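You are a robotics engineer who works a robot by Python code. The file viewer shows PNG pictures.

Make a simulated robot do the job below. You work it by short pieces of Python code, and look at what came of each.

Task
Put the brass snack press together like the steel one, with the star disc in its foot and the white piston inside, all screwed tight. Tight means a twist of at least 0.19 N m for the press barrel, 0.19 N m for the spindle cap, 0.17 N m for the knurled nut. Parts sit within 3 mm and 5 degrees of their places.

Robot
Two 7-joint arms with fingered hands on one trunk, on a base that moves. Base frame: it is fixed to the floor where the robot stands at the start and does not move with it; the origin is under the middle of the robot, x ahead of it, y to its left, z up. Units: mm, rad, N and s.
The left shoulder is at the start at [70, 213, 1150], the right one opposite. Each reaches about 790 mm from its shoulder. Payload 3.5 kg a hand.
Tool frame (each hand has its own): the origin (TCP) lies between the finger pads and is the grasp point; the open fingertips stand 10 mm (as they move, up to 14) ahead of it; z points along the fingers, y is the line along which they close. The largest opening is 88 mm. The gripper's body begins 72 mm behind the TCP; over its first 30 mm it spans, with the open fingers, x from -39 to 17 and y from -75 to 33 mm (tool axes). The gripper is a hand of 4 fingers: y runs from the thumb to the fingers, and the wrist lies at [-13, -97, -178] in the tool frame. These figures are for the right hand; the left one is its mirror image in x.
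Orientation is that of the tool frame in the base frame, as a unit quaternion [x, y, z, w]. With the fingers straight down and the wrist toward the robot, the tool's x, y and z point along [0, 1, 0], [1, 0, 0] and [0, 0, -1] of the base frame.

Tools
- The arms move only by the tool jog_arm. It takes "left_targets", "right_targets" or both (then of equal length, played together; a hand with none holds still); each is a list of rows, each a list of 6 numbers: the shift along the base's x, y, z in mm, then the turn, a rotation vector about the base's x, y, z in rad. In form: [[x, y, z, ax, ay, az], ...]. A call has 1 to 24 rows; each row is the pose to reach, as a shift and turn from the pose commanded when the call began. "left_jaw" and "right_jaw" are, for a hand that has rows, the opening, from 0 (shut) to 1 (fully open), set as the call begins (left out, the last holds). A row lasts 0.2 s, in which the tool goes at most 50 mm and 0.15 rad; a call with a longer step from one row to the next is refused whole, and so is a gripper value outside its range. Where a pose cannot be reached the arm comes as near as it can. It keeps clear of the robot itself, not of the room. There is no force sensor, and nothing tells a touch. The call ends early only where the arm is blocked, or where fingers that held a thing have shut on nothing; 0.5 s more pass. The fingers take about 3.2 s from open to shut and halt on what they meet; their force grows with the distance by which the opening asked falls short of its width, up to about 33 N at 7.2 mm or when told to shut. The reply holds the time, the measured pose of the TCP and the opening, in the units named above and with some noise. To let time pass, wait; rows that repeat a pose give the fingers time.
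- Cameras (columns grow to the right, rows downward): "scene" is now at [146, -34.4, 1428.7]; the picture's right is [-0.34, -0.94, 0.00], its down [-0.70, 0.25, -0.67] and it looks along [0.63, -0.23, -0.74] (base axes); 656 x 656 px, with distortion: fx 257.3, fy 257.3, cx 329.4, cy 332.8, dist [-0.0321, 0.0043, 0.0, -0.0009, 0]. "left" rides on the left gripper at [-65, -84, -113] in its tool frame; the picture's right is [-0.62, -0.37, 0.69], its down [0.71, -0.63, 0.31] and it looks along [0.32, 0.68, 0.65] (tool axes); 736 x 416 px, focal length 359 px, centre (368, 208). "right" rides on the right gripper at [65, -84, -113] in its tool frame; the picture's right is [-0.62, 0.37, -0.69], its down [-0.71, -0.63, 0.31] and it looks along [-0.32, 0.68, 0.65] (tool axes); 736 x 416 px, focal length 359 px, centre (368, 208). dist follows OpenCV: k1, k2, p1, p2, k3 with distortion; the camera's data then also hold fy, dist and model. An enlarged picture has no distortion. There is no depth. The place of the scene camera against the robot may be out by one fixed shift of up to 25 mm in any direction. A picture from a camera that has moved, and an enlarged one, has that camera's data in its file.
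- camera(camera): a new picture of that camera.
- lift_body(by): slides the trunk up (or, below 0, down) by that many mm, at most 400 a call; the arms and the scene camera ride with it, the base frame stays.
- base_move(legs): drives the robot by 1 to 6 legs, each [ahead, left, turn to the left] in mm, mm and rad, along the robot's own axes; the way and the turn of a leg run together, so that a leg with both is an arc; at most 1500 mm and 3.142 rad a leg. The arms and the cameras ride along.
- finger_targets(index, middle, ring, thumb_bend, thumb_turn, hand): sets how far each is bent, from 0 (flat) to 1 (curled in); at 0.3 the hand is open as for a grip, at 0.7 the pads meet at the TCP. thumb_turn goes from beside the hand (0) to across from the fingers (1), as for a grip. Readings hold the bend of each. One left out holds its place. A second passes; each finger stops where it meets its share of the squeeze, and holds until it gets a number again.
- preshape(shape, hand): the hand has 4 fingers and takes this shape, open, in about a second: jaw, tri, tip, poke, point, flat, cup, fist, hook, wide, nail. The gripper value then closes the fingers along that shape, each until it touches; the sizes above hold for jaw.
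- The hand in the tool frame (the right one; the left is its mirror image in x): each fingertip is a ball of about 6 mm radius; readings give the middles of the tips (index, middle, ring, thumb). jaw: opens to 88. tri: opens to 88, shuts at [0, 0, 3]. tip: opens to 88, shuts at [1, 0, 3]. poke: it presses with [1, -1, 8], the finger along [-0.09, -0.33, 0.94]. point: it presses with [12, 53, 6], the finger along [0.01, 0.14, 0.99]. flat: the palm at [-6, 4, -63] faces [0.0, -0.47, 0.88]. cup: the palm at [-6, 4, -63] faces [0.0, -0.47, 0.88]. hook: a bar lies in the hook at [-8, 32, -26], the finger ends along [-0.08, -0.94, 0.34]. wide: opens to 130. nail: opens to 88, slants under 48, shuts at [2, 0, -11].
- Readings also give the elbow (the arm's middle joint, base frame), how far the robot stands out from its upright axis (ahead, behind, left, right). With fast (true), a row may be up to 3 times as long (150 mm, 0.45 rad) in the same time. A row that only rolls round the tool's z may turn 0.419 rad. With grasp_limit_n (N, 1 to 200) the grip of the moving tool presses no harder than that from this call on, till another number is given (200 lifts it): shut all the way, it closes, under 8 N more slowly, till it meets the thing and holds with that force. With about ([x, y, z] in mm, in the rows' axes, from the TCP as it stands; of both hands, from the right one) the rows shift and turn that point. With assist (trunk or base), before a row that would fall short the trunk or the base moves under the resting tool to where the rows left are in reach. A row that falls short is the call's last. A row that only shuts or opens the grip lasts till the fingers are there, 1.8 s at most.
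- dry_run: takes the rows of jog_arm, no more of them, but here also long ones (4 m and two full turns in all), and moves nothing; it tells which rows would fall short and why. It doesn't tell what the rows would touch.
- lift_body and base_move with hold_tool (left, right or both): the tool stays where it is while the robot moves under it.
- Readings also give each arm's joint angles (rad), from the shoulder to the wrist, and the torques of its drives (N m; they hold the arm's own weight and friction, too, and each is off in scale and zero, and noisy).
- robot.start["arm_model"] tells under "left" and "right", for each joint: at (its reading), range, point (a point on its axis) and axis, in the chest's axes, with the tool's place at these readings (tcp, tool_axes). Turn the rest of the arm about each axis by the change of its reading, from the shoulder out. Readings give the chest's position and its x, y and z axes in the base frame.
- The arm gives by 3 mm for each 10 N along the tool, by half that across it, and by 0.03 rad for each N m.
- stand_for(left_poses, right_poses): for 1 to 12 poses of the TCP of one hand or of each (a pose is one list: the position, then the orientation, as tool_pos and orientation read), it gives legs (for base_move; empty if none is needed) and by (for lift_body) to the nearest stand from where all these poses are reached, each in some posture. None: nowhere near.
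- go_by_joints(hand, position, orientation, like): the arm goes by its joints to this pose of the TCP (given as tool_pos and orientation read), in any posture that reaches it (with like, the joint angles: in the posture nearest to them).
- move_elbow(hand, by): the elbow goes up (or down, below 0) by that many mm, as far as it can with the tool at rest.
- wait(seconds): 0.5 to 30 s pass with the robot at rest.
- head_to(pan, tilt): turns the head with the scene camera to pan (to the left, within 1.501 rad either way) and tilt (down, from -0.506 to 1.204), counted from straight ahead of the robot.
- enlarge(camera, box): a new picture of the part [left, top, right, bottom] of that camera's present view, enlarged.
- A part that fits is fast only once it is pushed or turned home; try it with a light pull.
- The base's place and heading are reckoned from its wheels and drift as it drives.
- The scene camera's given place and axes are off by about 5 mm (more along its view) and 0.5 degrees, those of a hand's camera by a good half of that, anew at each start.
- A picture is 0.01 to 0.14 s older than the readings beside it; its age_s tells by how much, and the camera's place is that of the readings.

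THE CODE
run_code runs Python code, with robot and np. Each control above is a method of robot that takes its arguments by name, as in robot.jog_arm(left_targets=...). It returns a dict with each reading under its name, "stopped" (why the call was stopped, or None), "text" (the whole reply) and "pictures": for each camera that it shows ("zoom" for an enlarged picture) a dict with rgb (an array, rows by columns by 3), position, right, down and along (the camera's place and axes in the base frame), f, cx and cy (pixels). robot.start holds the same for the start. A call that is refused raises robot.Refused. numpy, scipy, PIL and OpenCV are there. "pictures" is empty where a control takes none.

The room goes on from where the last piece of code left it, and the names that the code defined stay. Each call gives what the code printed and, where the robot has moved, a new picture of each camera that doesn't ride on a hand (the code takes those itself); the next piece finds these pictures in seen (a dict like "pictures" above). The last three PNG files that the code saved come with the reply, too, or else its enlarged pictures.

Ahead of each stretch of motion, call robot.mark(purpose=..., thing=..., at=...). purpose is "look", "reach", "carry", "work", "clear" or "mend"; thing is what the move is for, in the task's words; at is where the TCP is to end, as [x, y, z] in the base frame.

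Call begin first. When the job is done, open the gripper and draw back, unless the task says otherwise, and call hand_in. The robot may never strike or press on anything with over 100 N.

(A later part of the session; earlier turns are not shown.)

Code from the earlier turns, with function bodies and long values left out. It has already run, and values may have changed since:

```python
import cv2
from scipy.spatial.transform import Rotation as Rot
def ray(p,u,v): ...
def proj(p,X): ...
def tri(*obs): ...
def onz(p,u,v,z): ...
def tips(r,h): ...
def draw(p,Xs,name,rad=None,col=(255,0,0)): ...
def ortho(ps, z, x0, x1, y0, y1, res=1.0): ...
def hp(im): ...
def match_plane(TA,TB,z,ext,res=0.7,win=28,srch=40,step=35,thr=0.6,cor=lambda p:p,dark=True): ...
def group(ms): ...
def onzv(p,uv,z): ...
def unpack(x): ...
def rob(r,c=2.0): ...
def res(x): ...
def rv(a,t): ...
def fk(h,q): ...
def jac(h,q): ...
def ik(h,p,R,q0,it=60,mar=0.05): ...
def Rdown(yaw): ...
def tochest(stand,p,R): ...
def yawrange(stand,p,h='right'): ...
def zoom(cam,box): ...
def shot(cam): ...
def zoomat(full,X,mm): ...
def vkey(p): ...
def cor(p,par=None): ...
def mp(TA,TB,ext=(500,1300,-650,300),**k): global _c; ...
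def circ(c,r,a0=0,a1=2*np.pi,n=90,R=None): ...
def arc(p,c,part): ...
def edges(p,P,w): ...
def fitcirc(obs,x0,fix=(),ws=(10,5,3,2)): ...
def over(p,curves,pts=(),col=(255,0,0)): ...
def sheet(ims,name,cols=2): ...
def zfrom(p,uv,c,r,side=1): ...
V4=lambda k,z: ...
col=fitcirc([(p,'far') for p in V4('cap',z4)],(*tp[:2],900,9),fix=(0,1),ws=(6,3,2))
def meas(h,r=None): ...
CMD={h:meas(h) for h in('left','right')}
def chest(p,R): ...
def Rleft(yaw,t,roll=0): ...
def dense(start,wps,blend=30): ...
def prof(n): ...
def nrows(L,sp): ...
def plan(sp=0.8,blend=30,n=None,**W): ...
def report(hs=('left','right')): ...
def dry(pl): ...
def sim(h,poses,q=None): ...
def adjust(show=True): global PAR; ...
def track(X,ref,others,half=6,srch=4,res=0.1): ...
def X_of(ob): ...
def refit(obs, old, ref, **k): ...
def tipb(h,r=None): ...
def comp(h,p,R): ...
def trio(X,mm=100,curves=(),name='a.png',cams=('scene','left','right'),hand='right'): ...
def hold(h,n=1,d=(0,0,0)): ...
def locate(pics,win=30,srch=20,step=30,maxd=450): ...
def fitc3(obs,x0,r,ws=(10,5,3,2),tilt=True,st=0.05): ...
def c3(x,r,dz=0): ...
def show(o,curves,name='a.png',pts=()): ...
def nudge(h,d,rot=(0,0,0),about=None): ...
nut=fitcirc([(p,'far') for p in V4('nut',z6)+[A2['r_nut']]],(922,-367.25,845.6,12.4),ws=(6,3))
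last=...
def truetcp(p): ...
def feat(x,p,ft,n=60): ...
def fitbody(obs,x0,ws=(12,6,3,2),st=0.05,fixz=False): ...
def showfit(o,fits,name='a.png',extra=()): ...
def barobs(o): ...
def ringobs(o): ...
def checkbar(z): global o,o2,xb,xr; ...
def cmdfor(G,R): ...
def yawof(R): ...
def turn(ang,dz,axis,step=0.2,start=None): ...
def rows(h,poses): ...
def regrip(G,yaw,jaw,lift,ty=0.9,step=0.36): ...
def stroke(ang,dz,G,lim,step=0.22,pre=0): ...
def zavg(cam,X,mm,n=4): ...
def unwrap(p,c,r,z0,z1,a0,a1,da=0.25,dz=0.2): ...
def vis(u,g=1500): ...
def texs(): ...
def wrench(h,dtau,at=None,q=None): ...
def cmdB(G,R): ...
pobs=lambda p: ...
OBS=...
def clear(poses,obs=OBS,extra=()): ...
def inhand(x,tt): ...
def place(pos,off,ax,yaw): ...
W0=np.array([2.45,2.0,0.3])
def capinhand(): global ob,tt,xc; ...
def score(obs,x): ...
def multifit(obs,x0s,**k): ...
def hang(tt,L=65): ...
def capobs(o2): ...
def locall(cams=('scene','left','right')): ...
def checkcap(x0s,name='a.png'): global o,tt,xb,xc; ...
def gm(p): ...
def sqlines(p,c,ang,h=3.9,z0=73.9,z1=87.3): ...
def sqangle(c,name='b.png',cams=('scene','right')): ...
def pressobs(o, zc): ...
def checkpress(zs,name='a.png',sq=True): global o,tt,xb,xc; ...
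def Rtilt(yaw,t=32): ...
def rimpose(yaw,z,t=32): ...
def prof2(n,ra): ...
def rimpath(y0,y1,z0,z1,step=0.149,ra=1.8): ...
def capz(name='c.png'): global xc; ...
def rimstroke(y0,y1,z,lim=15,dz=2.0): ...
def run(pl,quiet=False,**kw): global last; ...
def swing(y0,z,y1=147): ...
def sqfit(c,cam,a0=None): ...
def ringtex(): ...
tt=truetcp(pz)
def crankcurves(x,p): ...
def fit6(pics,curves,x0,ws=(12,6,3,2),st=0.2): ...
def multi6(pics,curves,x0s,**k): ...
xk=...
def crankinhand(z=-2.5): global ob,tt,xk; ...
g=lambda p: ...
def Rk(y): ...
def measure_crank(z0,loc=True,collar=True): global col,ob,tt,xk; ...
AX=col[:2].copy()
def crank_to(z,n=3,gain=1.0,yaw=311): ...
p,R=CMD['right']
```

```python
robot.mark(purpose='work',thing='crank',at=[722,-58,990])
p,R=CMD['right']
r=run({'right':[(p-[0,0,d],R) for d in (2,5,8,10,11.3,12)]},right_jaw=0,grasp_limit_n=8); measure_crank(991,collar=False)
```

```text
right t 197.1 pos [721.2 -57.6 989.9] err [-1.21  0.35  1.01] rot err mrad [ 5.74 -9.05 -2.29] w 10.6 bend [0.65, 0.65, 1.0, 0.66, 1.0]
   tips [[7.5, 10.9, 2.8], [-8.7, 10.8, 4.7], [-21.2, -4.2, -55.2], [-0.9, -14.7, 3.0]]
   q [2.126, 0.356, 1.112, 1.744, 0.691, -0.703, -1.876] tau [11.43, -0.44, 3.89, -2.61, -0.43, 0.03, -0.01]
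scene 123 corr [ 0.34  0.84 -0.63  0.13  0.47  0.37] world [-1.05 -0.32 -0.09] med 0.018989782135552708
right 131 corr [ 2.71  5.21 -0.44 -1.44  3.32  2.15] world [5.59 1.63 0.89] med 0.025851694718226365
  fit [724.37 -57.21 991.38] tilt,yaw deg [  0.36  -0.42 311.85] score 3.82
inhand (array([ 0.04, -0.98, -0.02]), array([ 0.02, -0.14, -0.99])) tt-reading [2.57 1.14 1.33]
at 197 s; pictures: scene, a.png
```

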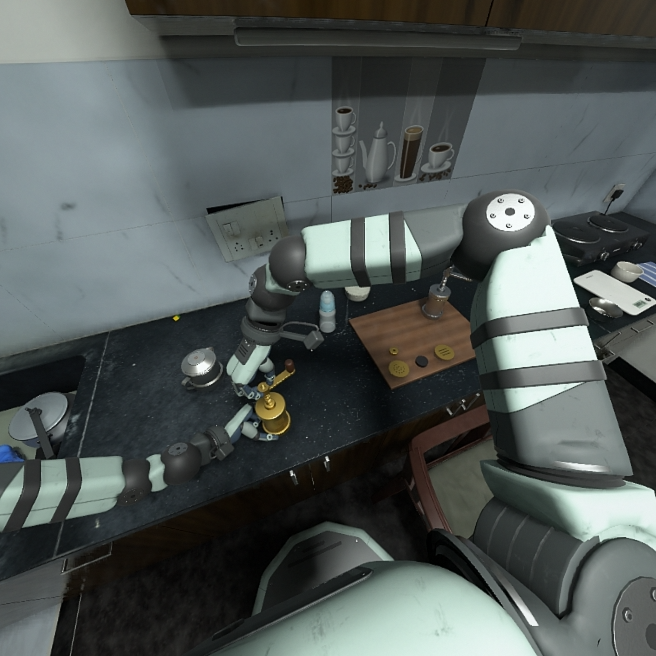

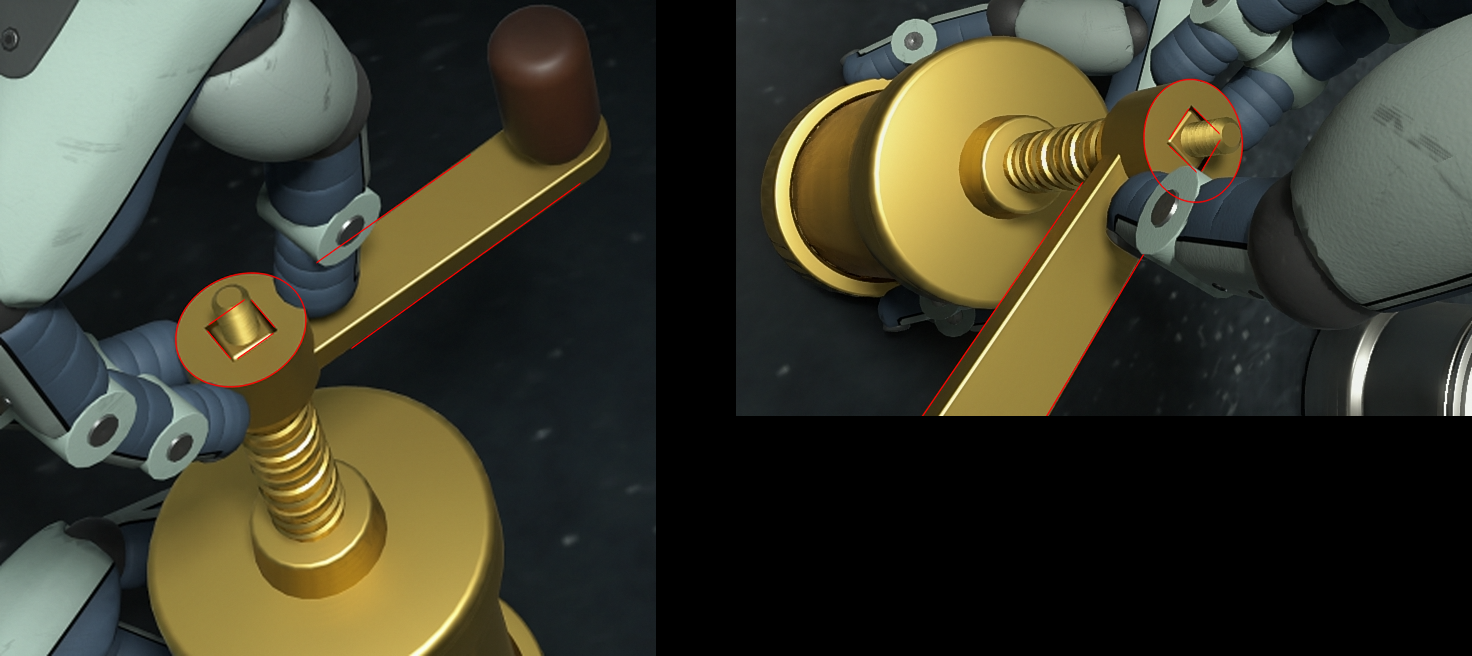

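```python
ka=xk[5]; OBS['knob']=(tuple(AX+67*np.array([np.cos(ka),np.sin(ka)])),10,1014.)
print(nut)
NUT=np.array([921.96,-367.35,845.65])
p,R=CMD['right']; p1=p+[0,0,1.5]
Rn=Rdown(np.radians(100)); hov=cmdfor(NUT+[0,0,17],Rn)
sv=CMD['right']; CMD['right']=(p1,R)
pl=plan(0.85,45,right=[(p1+[0,0,58],R),(np.array([800,-175,1045.]),Rdown(np.radians(120))),(hov[0]+[-8,12,55],Rn),hov]); CMD['right']=sv
pl['right']=[(p1,R)]*3+pl['right']; print(len(pl['right']))
print(clear(pl['right'][5:])); r=dry(pl)
print(np.array([np.r_[p,yawof(R)] for p,R in pl['right']]))
```

```text
(array([ 921.96, -367.35,  845.65,   12.48]), 0.74, 450)
17
{'steel': 109, 'steelsp': 95, 'bottle': 147, 'jar': 207, 'kettle': 224, 'steelknob': 106, 'press': 111, 'spindle': 26, 'knob': 17}
every row is in reach
right fingertips at the last pose, as now bent (base frame): [[909.0, -360.0, 859.0], [925.0, -358.0, 858.0], [940.0, -370.0, 917.0], [923.0, -384.0, 859.0]]
[[ 722.41  -57.95  990.39  131.58]
 [ 722.41  -57.95  990.39  131.58]
 [ 722.41  -57.95  990.39  131.58]
 [ 722.41  -57.95  998.72  131.58]
 [ 723.45  -59.52 1023.55  131.42]
 [ 740.31  -84.96 1047.26  128.89]
 [ 763.32 -119.66 1046.6   125.45]
 [ 786.26 -154.36 1044.9   122.01]
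 [ 807.89 -188.11 1034.13  118.54]
 [ 827.   -219.16 1014.09  115.17]
 [ 845.66 -249.66  992.73  111.82]
 [ 864.31 -280.17  971.38  108.46]
 [ 882.97 -310.67  950.02  105.11]
 [ 901.17 -340.4   927.35  101.9 ]
 [ 914.21 -361.29  894.2   100.14]
 [ 918.34 -367.59  870.41  100.  ]
 [ 919.51 -369.35  862.35  100.  ]]
at 197 s; pictures: scene
```

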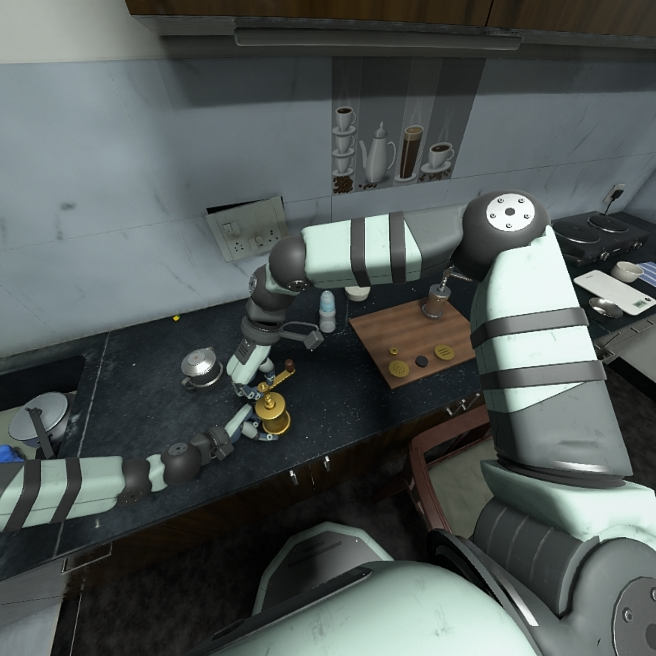

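```python
robot.mark(purpose='clear',thing='crank',at=(p1+[0,0,5]).tolist())
r=run({'right':[(p1,R),(p1,R),(p1+[0,0,1],R),(p1+[0,0,5],R)]},right_jaw=0.38)
if last['right_grip_width']>24:
    robot.mark(purpose='reach',thing='knurled nut',at=[919.5,-369.4,844.5])
    pl=plan(0.8,45,right=[(p1+[0,0,60],R),(np.array([800,-175,1047.]),Rdown(np.radians(120))),(hov[0]+[-8,12,55],Rn),hov])
    r=run(pl,right_jaw=0.38)
    ob=trio(NUT,90,curves=[np.r_[NUT,12.5]])
    sheet([zoomat(ob['scene_full'],np.r_[AX+[10,-15],985],130)],'b.png')
```

```text
right t 198.4 pos [722.1 -58.2 995.8] err [-0.31 -0.25  0.41] rot err mrad [ 5.74 -9.05 -2.29] w 29.4 bend [0.55, 0.55, 0.98, 0.56, 1.0]
   tips [[8.3, 22.0, 2.6], [-7.7, 22.3, 5.4], [-20.9, -5.5, -50.4], [0.0, -24.1, 4.0]]
   q [2.136, 0.354, 1.115, 1.742, 0.695, -0.714, -1.871] tau [12.44, 0.61, 4.66, -2.95, -0.46, -0.14, 0.01]
right t 202.4 pos [ 918.1 -370.   863.3] err [-1.41 -0.65  0.95] rot err mrad [ 2.52 -5.8   3.71] w 30.7 bend [0.55, 0.55, 0.95, 0.56, 1.0]
   tips [[8.3, 22.0, 2.6], [-8.1, 23.4, 3.7], [-21.2, -6.1, -45.9], [0.0, -24.1, 4.0]]
   q [1.916, 0.93, 0.668, 1.21, 0.569, -0.942, -2.386] tau [12.51, -2.61, 4.04, -2.23, -0.27, -0.22, 0.05]
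at 202 s; pictures: scene, a.png, b.png
```

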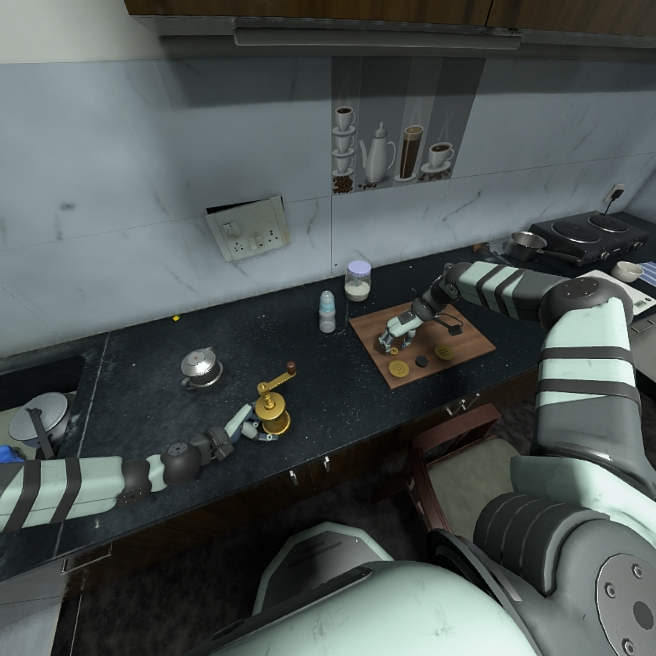

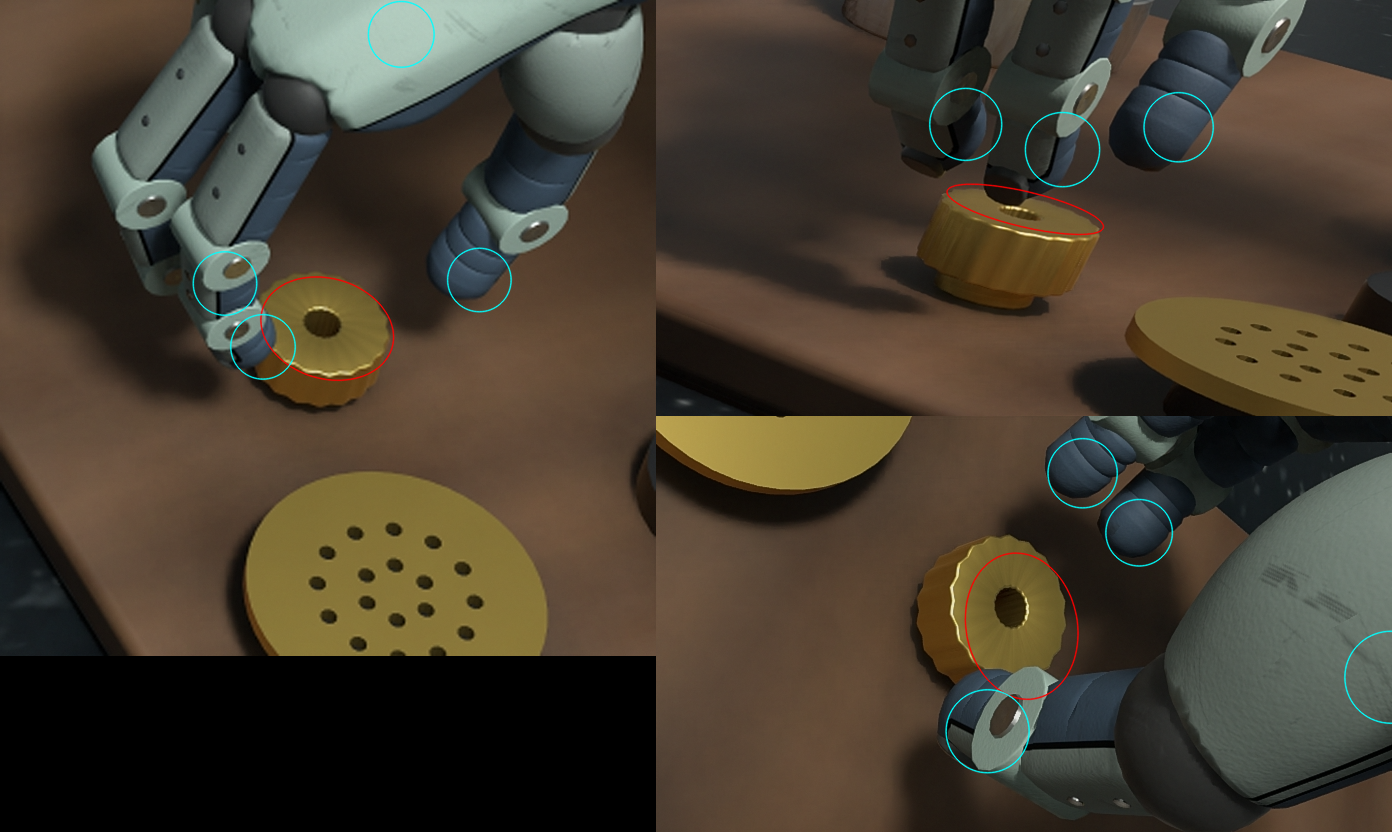

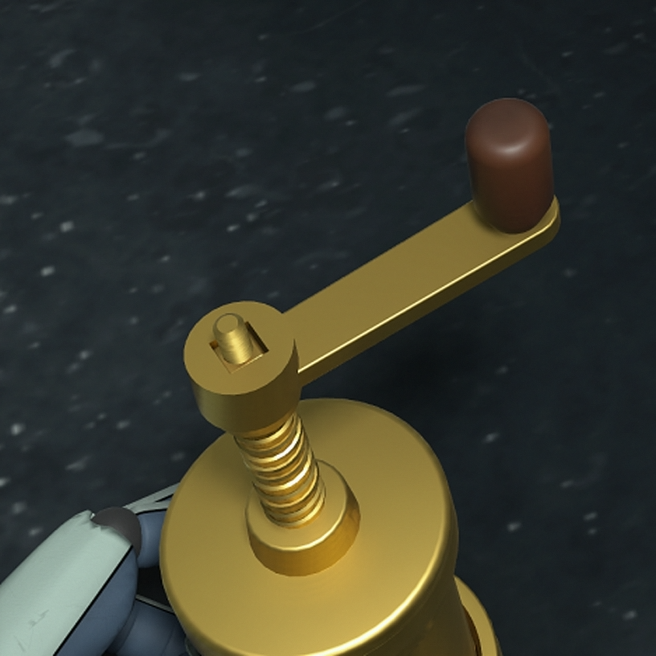

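```python
locall(('scene','left'))
fs=shot('scene'); ps=zoomat(fs,np.r_[AX+[10,-15],985],110); pz=zoomat(fs,np.r_[AX,990],45)
xk2=multi6([ps],crankcurves,[np.r_[AX,z,0,0,np.radians(a)] for z in (991,993,995,997) for a in(308,312)],ws=(8,4,3,2))
for z0 in (992,995):
    print(fitcirc([(pz,'all')],np.r_[AX,z0,10.5],fix=(0,1,3),ws=(14,8,4,2)))
hb=fitcirc([(pz,'all')],np.r_[AX,995,10.5],fix=(0,1,3),ws=(14,8,4,2))[0]
fl=shot('left')
sheet([over(ps,crankcurves(xk2,cor(ps))),over(pz,[hb,np.r_[AX,1001.5,2.3]]),fl],'a.png')
```

```text
scene 234 corr [ 0.43  0.85 -0.7   0.05  0.52  0.39] world [-1.11 -0.41 -0.05] med 0.017500140994410815
left 69 corr [ 0.26 -0.16 -1.08 -0.04  0.02 -1.16] world [-0.77  0.05  0.82] med 0.026157694039564496
  fit [724.12 -57.94 993.01] tilt,yaw deg [  2.56   1.51 307.65] score 3.91
(array([724.33, -57.35, 992.37,  10.5 ]), 1.03, 81)
(array([724.33, -57.35, 992.36,  10.5 ]), 1.03, 81)
at 202 s; pictures: a.png
```

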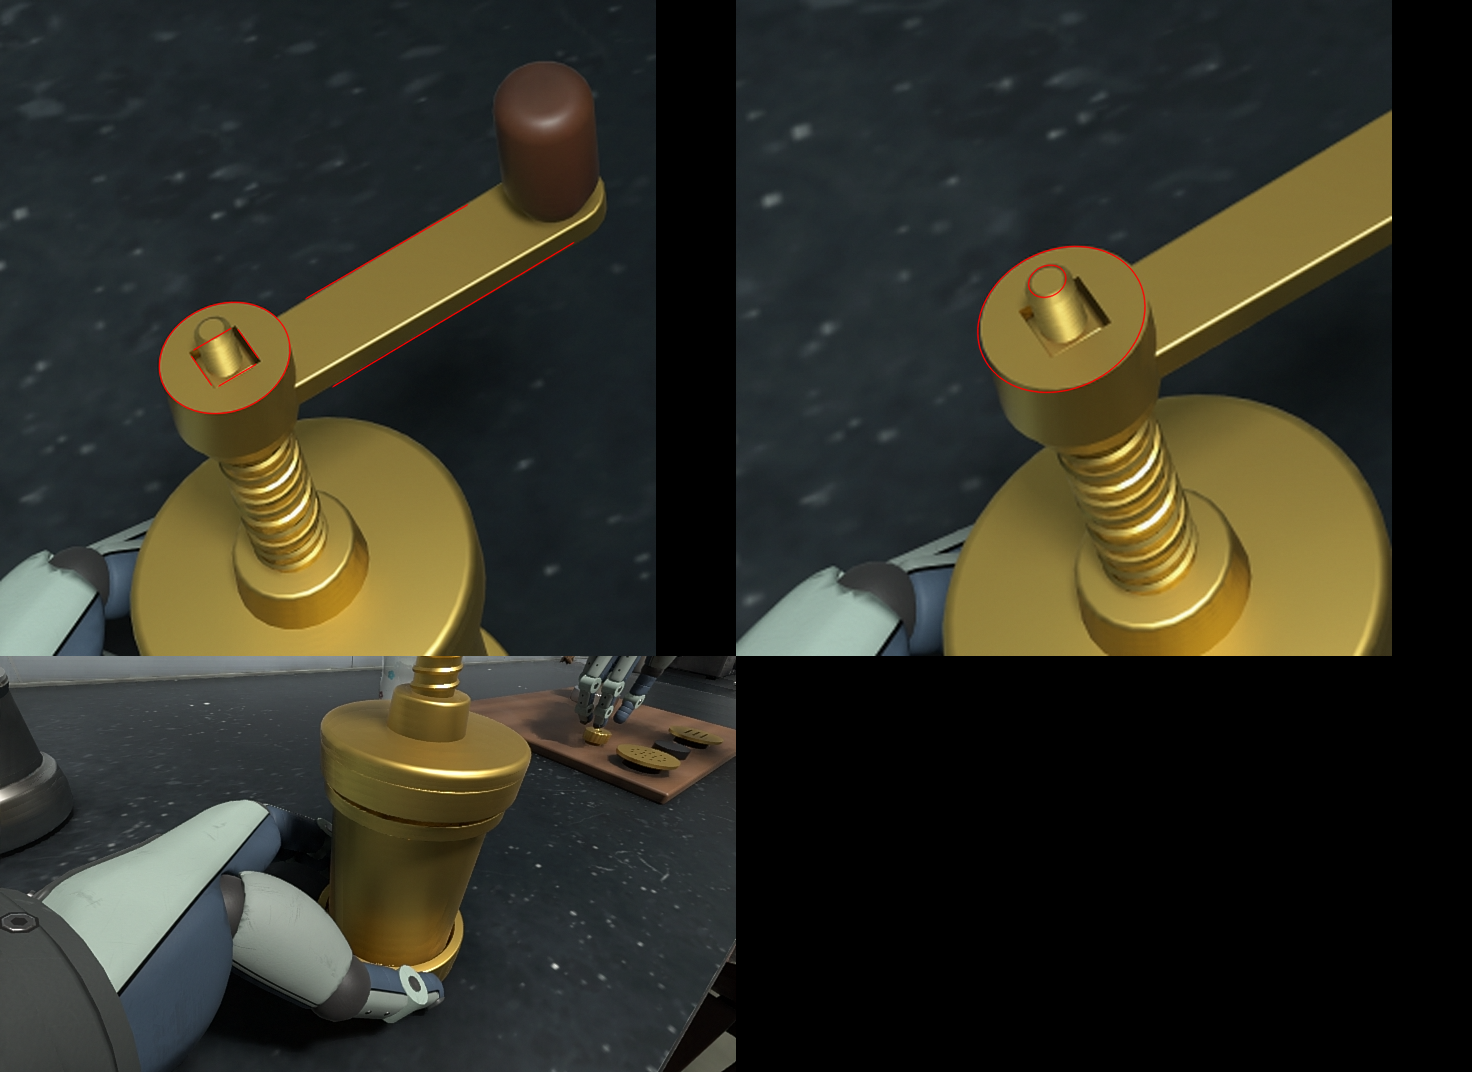

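```python
ob=trio(NUT,60,hand=None)
nu=fitcirc([(ob['scene'],'all'),(ob['left'],'all')],np.r_[NUT,3.4],fix=(3,),ws=(8,4,2)); print('hole scene+left',nu)
pr=ob['right']; x0=np.r_[NUT-W0,3.4]
nr=fitcirc([(pr,'all')],x0,fix=(2,),ws=(20,10,5,2)); print('hole right',nr)
nr2=fitcirc([(pr,'all')],np.r_[nr[0][:3],12.2],fix=(2,),ws=(8,5,3)); print('rim right',nr2)
tt=truetcp(pr); Rm=meas('right')[1]; print('nut - tcp',nr[0][:3]-tt,'tool',Rm.T@(nr[0][:3]-tt),'by reading',NUT-meas('right')[0]-W0)
sheet([over(ob['scene'],[nu[0]]),over(pr,[nr[0],nr2[0]]),over(ob['left'],[nu[0]])],'a.png')
```

```text
hole scene+left (array([ 921.9 , -367.4 ,  845.58,    3.4 ]), 0.35, 180)
hole right (array([ 918.15, -367.34,  845.35,    3.49]), 0.26, 90)
rim right (array([ 918.16, -367.29,  845.35,   12.44]), 1.3, 79)
nut - tcp [  1.57   1.54 -17.65] tool [-1.71  1.22 17.66] by reading [  1.41   0.65 -17.95]
at 202 s; pictures: a.png
```

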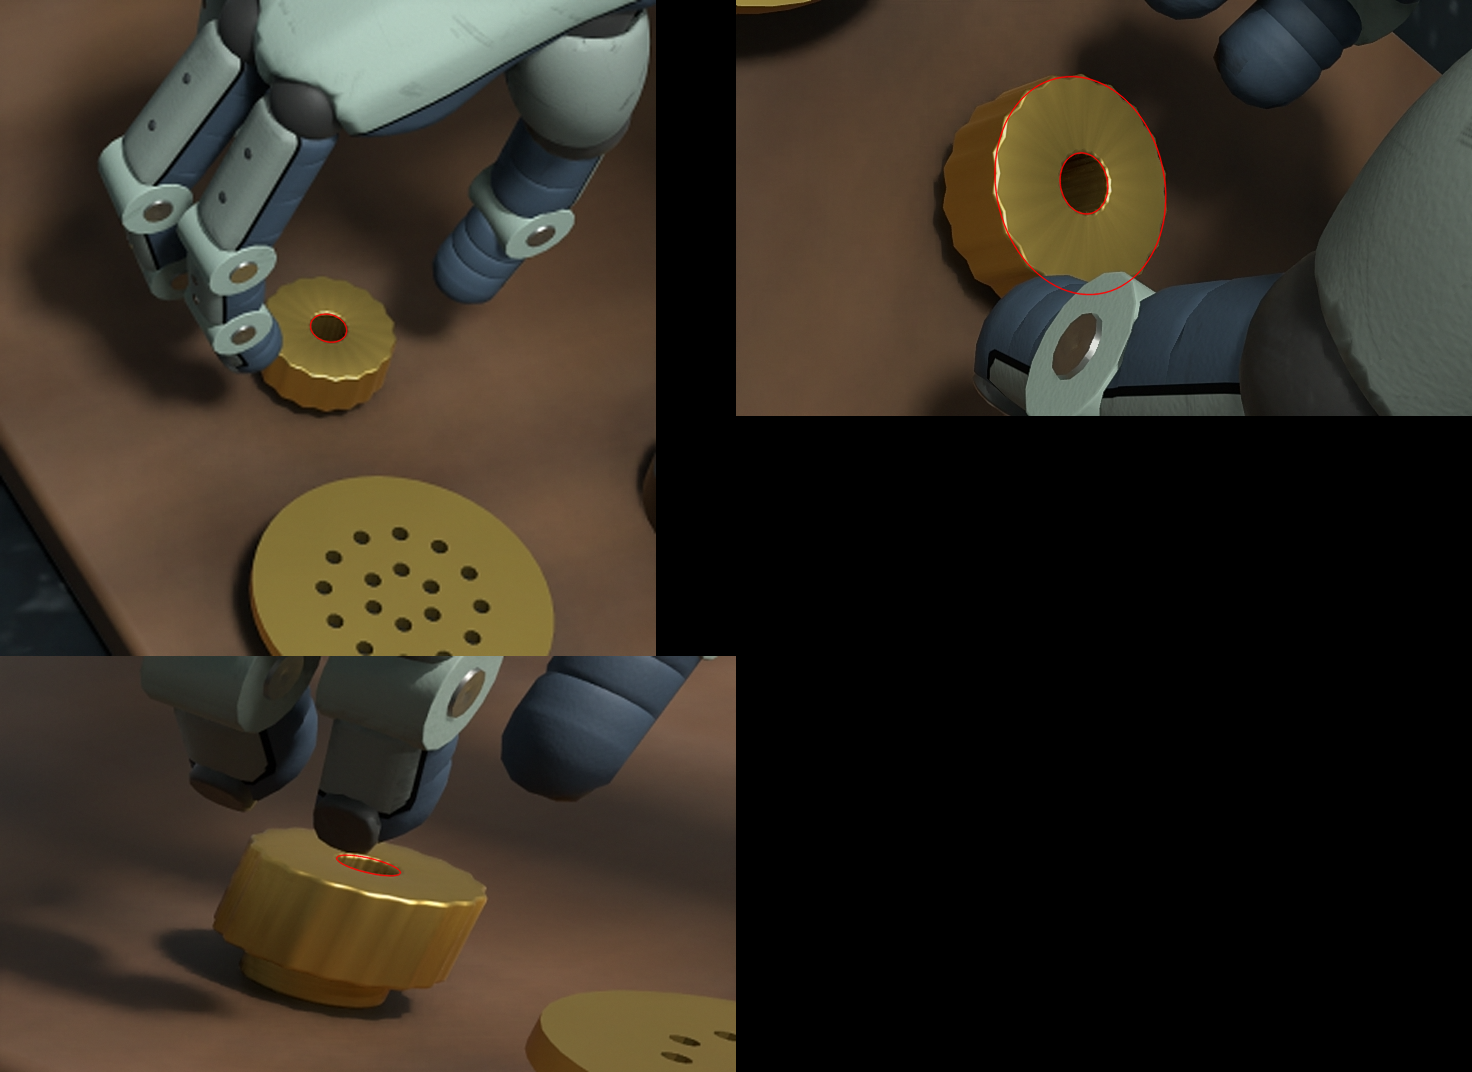

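```python
tg=nudge('right',[1.3,0.9,-18.6],[-0.002,0.005,0])
r=run(plan(0.8,n=4,right=[tg]),right_jaw=0.31)
def nutrel(zc):
    global ob,tt,nr
    ob=trio(NUT,60,hand=None); pr=ob['right']
    nr=fitcirc([(pr,'all')],np.r_[NUT[:2]-[3.3,0.8],zc,3.49],fix=(2,3),ws=(20,10,5,2)); nr2=fitcirc([(pr,'all')],np.r_[nr[0][:3],12.44],fix=(2,),ws=(8,5,3)); print(nr,nr2)
    tt=truetcp(pr); Rm=meas('right')[1]; print('nut - tcp',nr[0][:3]-tt,'tool',Rm.T@(nr[0][:3]-tt),'by reading',NUT-meas('right')[0]-W0)
    sheet([ob['scene'],over(pr,[nr[0],nr2[0]]),ob['left']],'a.png')
nutrel(845.35)
```

```text
right t 203.6 pos [ 919.5 -367.1  844.1] err [-1.31  1.35  0.35] rot err mrad [ 5.65 -0.66  3.7 ] w 25.6 bend [0.58, 0.58, 0.95, 0.59, 1.0]
   tips [[7.3, 19.1, 2.4], [-6.7, 19.2, 3.9], [-21.2, -6.1, -45.9], [0.6, -19.5, 2.8]]
   q [1.85, 0.911, 0.681, 1.169, 0.525, -0.949, -2.374] tau [11.92, -2.78, 3.93, -2.57, -0.41, -0.2, 0.06]
(array([ 917.23, -367.7 ,  845.35,    3.49]), 0.49, 90) (array([ 917.24, -367.67,  845.35,   12.4 ]), 1.09, 85)
nut - tcp [ 0.32 -0.2   1.37] tool [-0.27 -0.25 -1.37] by reading [ 0.01 -2.25  1.25]
at 204 s; pictures: scene, a.png
```

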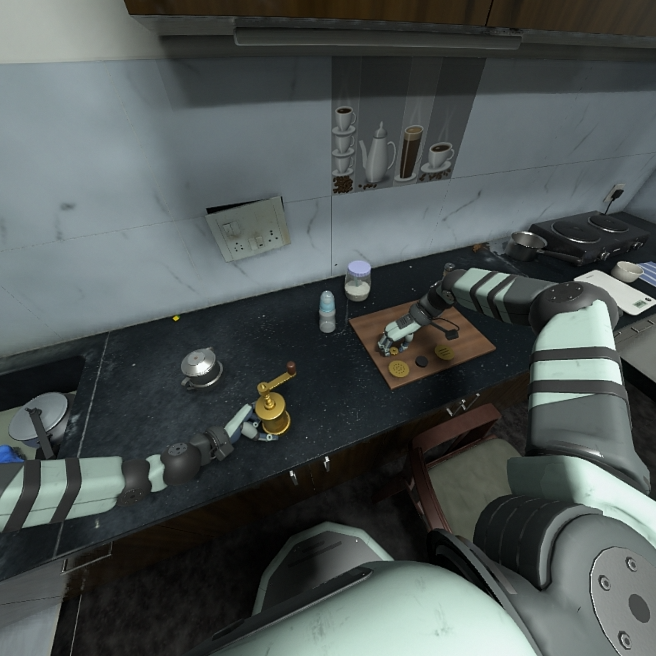

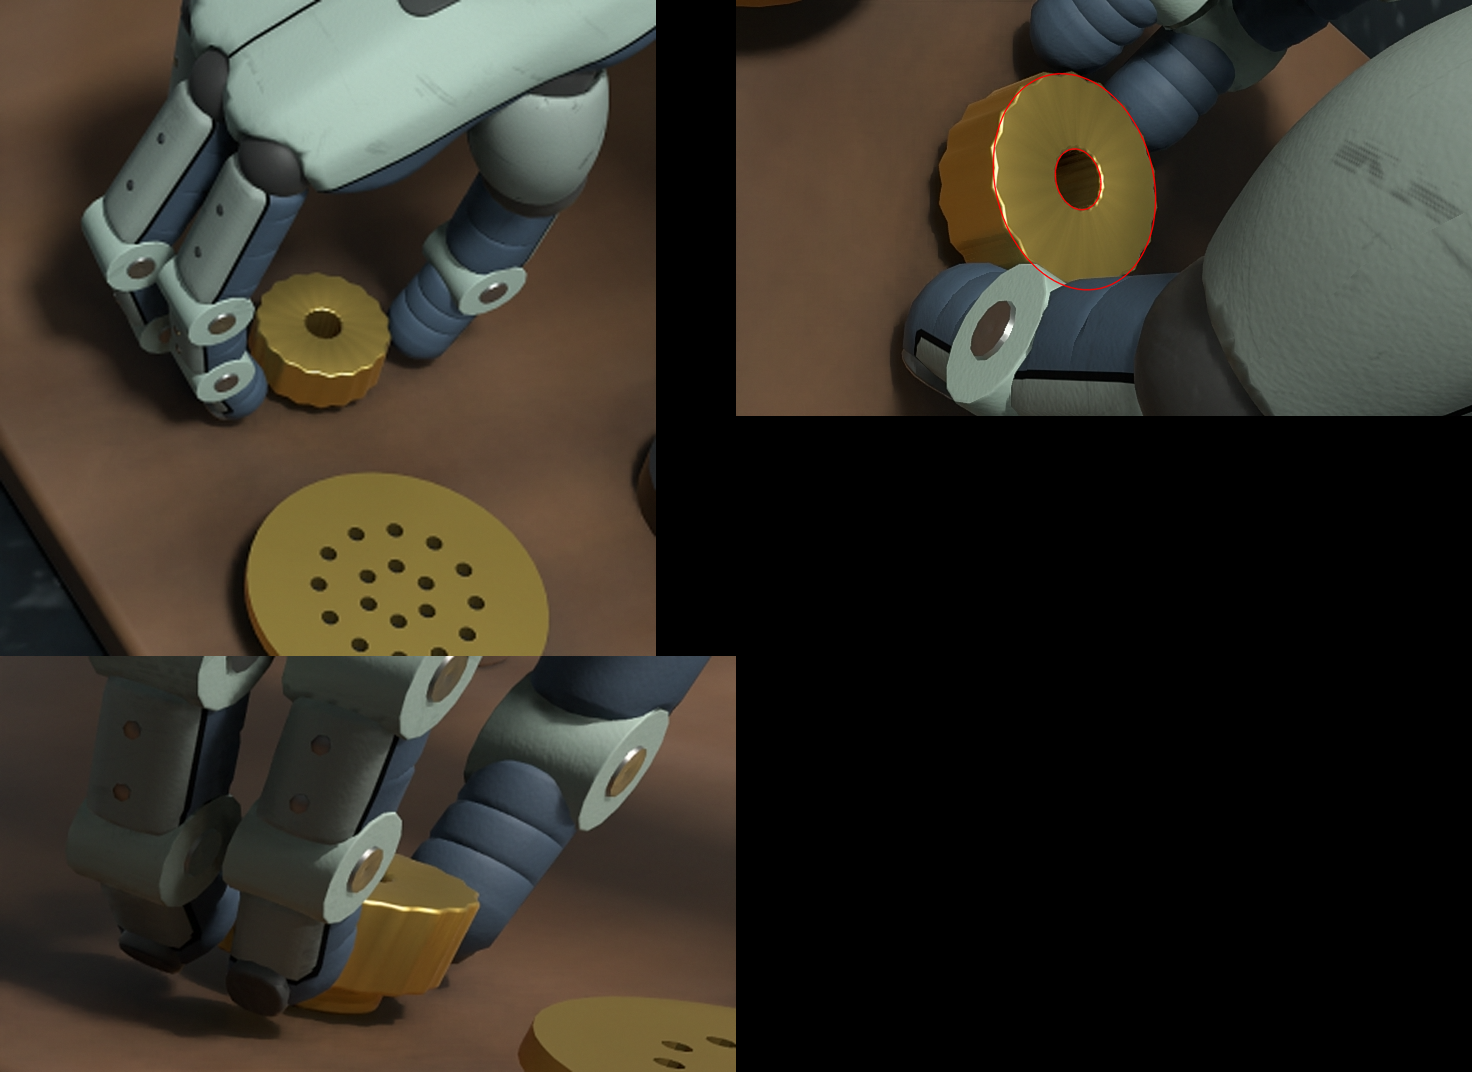

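```python
r=run(hold('right',1),right_jaw=0,grasp_limit_n=8)
nutrel(845.35)
```

```text
right t 204.9 pos [ 919.2 -369.1  843.3] err [-1.61 -0.65 -0.45] rot err mrad [ 5.65 -0.66  3.7 ] w 18.0 bend [0.62, 0.61, 0.98, 0.62, 1.0]
   tips [[6.9, 14.2, 3.1], [-6.7, 15.3, 2.6], [-21.2, -6.1, -51.3], [0.3, -14.9, 2.0]]
   q [1.847, 0.909, 0.681, 1.168, 0.522, -0.951, -2.374] tau [11.92, -2.79, 3.78, -2.43, -0.38, -0.22, 0.02]
(array([ 918.7 , -365.54,  845.35,    3.49]), 0.45, 90) (array([ 918.64, -365.54,  845.35,   12.37]), 1.17, 72)
nut - tcp [0.59 1.99 1.27] tool [-0.93  1.86 -1.27] by reading [ 0.31 -0.25  2.05]
at 205 s; pictures: scene, a.png
```

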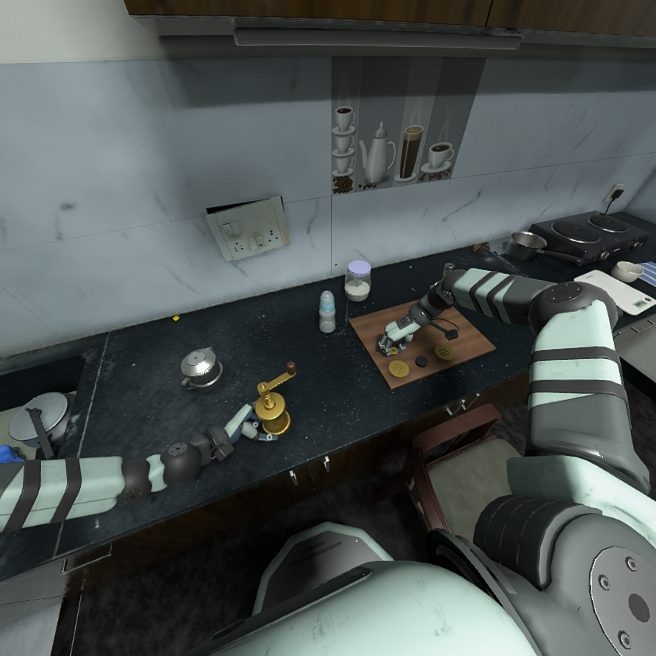

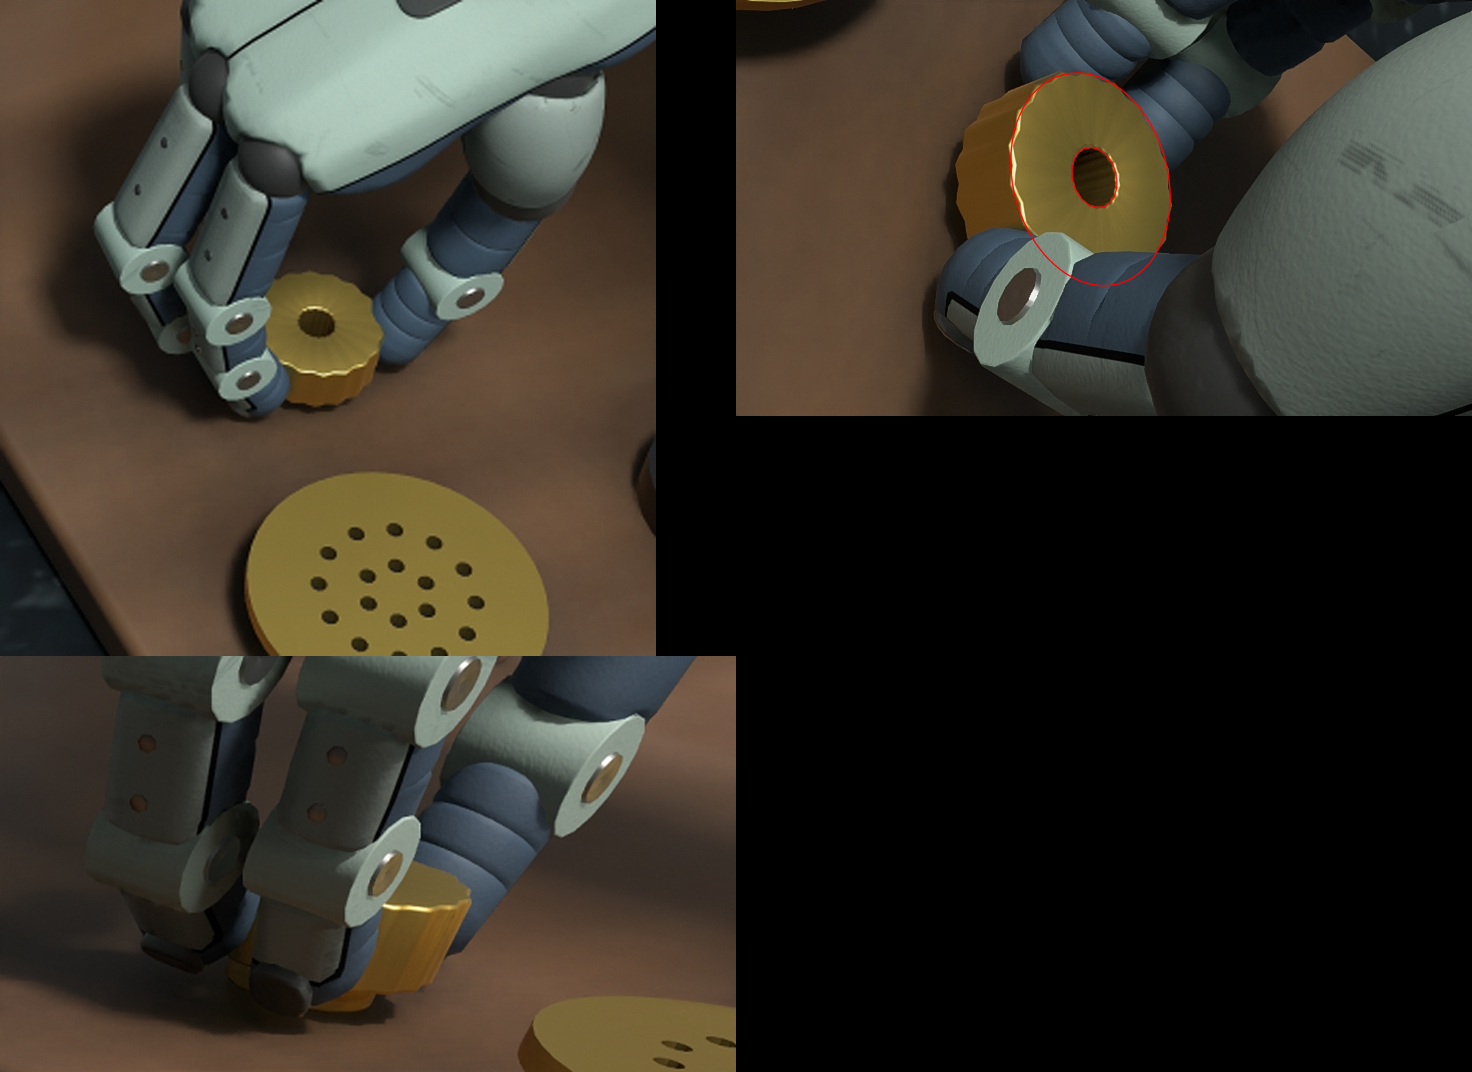

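```python
offn=np.array([-0.7,1.5,-1.3])
tg=place(np.r_[AX,1021],offn,np.array([1e-4,0,-1.]),160)
p,R=CMD['right']
pl=plan(0.75,45,right=[(p+[-4,6,70],R),(np.array([803,-180,1047.]),Rdown(np.radians(138))),(tg[0]+[8,-12,26],Rdown(np.radians(157))),tg])
pl['right']=[(p+[0,0,2.5],R)]+pl['right']
print(len(pl['right']),clear(pl['right'][:-3],extra=[((0,0,4),14)])); r=dry(pl)
print(np.array([np.r_[p,yawof(R)] for p,R in pl['right']]))
if 'every row is in reach' in r['text'] and clear(pl['right'],extra=[((0,0,4),14)])['knob']>8:
    robot.mark(purpose='carry',thing='knurled nut',at=[723,-59,1008])
    r=run(pl,right_jaw=0,grasp_limit_n=8)
    locall(('scene','right'))
    ob=trio(np.r_[AX,1005],60,hand=None,cams=('scene','right'))
```

```text
16 {'steel': 102, 'steelsp': 92, 'bottle': 146, 'jar': 205, 'kettle': 244, 'steelknob': 105, 'press': 113, 'spindle': 37, 'knob': 14}
every row is in reach
right fingertips at the last pose, as now bent (base frame): [[707.0, -63.0, 1016.0], [711.0, -49.0, 1016.0], [735.0, -44.0, 1071.0], [736.0, -66.0, 1017.0]]
[[ 920.81 -368.45  846.25  100.  ]
 [ 920.39 -367.81  851.18  100.  ]
 [ 919.07 -365.84  873.47  100.01]
 [ 913.07 -356.4   908.87  101.41]
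 [ 899.04 -333.97  934.55  105.87]
 [ 882.24 -307.03  954.23  111.49]
 [ 865.43 -280.08  973.9   117.14]
 [ 848.63 -253.14  993.58  122.8 ]
 [ 831.82 -226.2  1013.26  128.44]
 [ 814.94 -199.17 1032.74  134.05]
 [ 795.93 -169.61 1044.9   139.76]
 [ 775.29 -138.6  1046.38  145.31]
 [ 754.51 -107.56 1045.92  150.81]
 [ 734.09  -77.05 1040.68  156.37]
 [ 725.06  -63.53 1025.93  159.25]
 [ 723.05  -60.52 1019.4   160.  ]]
right t 209.1 pos [ 721.   -60.  1018.4] err [-2.05  0.52 -1.  ] rot err mrad [ 8.45 -1.51  3.65] w 18.5 bend [0.63, 0.62, 1.0, 0.62, 1.0]
   tips [[7.9, 13.6, 3.2], [-8.3, 14.9, 3.2], [-21.5, -4.5, -54.9], [1.1, -15.1, 2.3]]
   q [2.159, 0.239, 1.023, 1.518, 0.682, -1.15, -2.382] tau [13.4, 1.64, 4.11, -3.04, -0.37, -0.26, 0.0]
scene 145 corr [ 0.3   0.81 -0.59 -0.02  0.47  0.41] world [-1.   -0.28 -0.1 ] med 0.016312459185945333
right 111 corr [ 0.84  4.78 -0.75 -2.06  1.49 -0.16] world [ 4.29  2.37 -0.36] med 0.021817197406674173
at 209 s; pictures: scene, a.png
```

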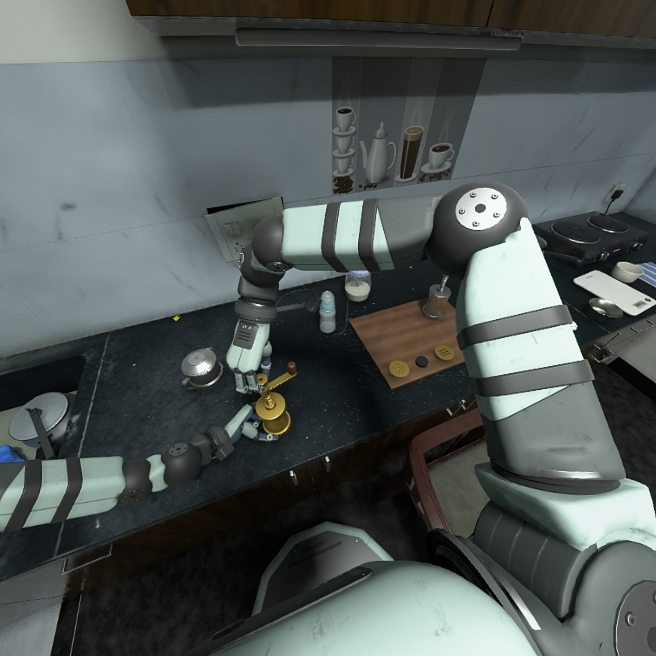

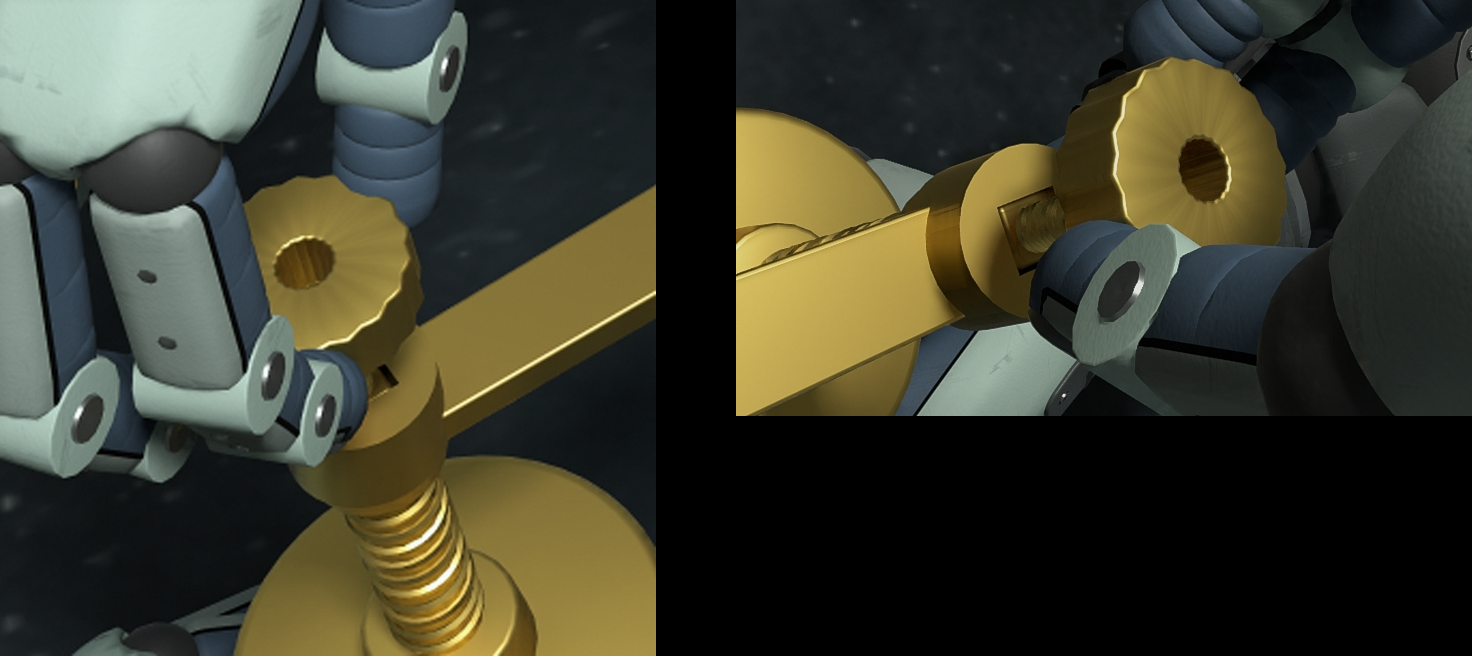

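```python
tt=truetcp(ob['right']); Rm=meas('right')[1]
h_=fitcirc([(ob['scene'],'all'),(ob['right'],'all')],np.r_[tt+Rm@offn,3.49],ws=(12,6,3,2)); print(h_)
c=h_[0]; ims=[]
for cam in ('scene','right'):
    im,_=ortho(cor(ob[cam]),c[2],c[0]-16,c[0]+16,c[1]-16,c[1]+16,res=0.06); ims.append(im)
th=np.radians(np.arange(0,360,0.3)); rr=np.arange(10.5,14,0.025)
pol=[]
for cam in ('scene','right'):
    P=np.c_[(c[0]+np.outer(rr,np.cos(th))).ravel(),(c[1]+np.outer(rr,np.sin(th))).ravel(),np.full(len(rr)*len(th),c[2])]
    uv=proj(cor(ob[cam]),P).astype(np.float32).reshape(len(rr),len(th),2); pol.append(cv2.remap(ob[cam]['rgb'],uv[...,0],uv[...,1],cv2.INTER_LINEAR))
sheet(ims,'a.png'); sheet(pol,'b.png',cols=1)
```

```text
(array([ 723.02,  -57.87, 1022.18,    3.61]), 0.44, 180)
at 209 s; pictures: a.png, b.png
```

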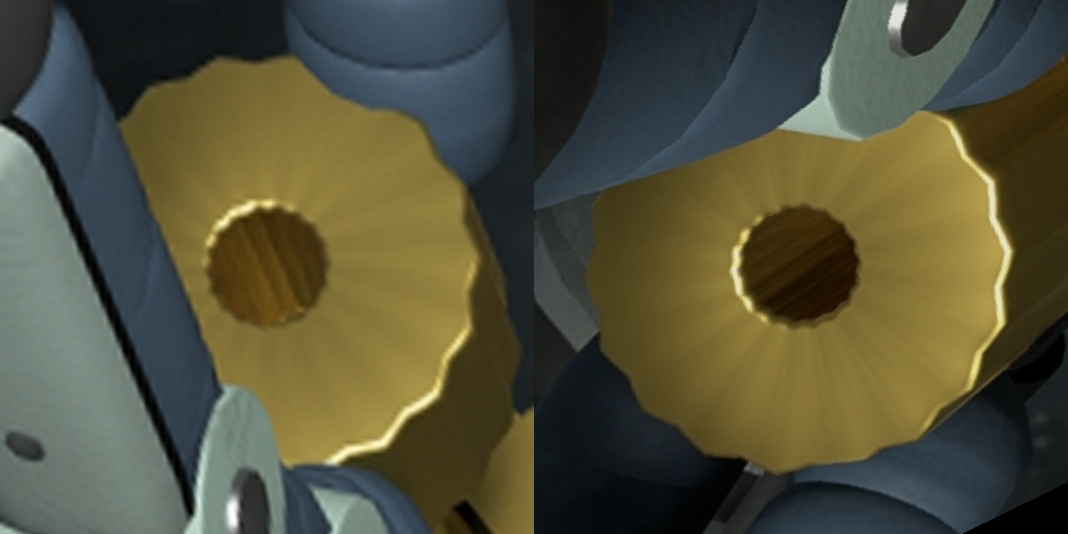

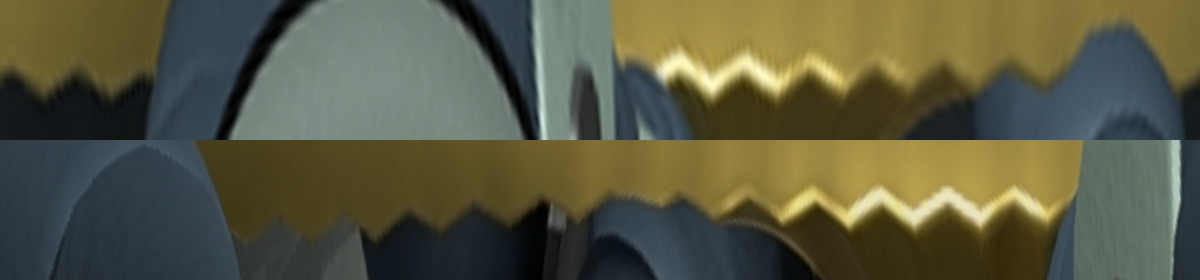

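```python
def nutcurves(x,p):
    R=Rot.from_rotvec([x[3],x[4],0]).as_matrix()@rv([0,0,1],x[5]); t=np.radians(np.arange(0,360.1,1.25)); w=np.abs(((np.degrees(t)+10)%20)-10)/10
    r=12.88-0.72*w; ri=3.7-0.2*w
    return [x[:3]+np.c_[q*np.cos(t),q*np.sin(t),0*t][::k]@R.T for q,k in((r,1),(ri,4))]
def nutpose(z0=None,cams=('scene','right'),loc=True,c0=None,st=0.2,name='a.png'):
    global ob,tt,xn
    if loc: locall(cams)
    Rm=meas('right')[1]; tt=truetcp(shot('right')); c=tt+Rm@offn if z0 is None else np.r_[AX if c0 is None else c0,z0]
    ob=trio(c-[0,0,9],62,hand=None,cams=('scene','right'))
    h=fitcirc([(ob[k],'all') for k in cams],np.r_[c,3.6],fix=(3,) if len(cams)>1 else (2,3),ws=(16,8,3,2))[0]
    xn=multi6([ob[k] for k in cams],nutcurves,[np.r_[h[:3],0,0,np.radians(a)] for a in(0,7,14)],ws=(5,3,2),st=st)
    print('  knurl phase',round(np.degrees(xn[5])%20,1),'rel hand',round((np.degrees(xn[5])-yawof(Rm))%20,1),'hand yaw',round(yawof(Rm),1),'inhand',inhand(xn,tt),'tt',tt,'tt-cmd',tt-CMD['right'][0])
    sheet([over(ob[k],nutcurves(xn,cor(ob[k]))) for k in('scene','right')],name)
nutpose(loc=False)
oc=trio(np.r_[AX+[8,-10],985],85,hand=None,cams=('scene','right'),name='b.png')
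xk2=multi6([oc['scene'],oc['right']],crankcurves,[xk2],ws=(8,4,3,2))
sheet([over(oc[k],crankcurves(xk2,cor(oc[k]))+[np.r_[AX,991,3],np.r_[AX,995,3]]) for k in('scene','right')],'b.png')
```

```text
fit [ 723.02  -57.71 1022.06] tilt,yaw deg [ 0.26 -0.71 12.76] score 3.63
  knurl phase 12.8 rel hand 12.6 hand yaw 160.2 inhand (array([-0.03,  0.67, -2.36]), array([ 0.  ,  0.01, -1.  ])) tt [ 723.65  -57.95 1019.7 ] tt-cmd [0.59 2.57 0.3 ]
  fit [724.82 -57.6  992.22] tilt,yaw deg [  3.15   1.1  307.24] score 3.51
at 209 s; pictures: a.png, b.png
```

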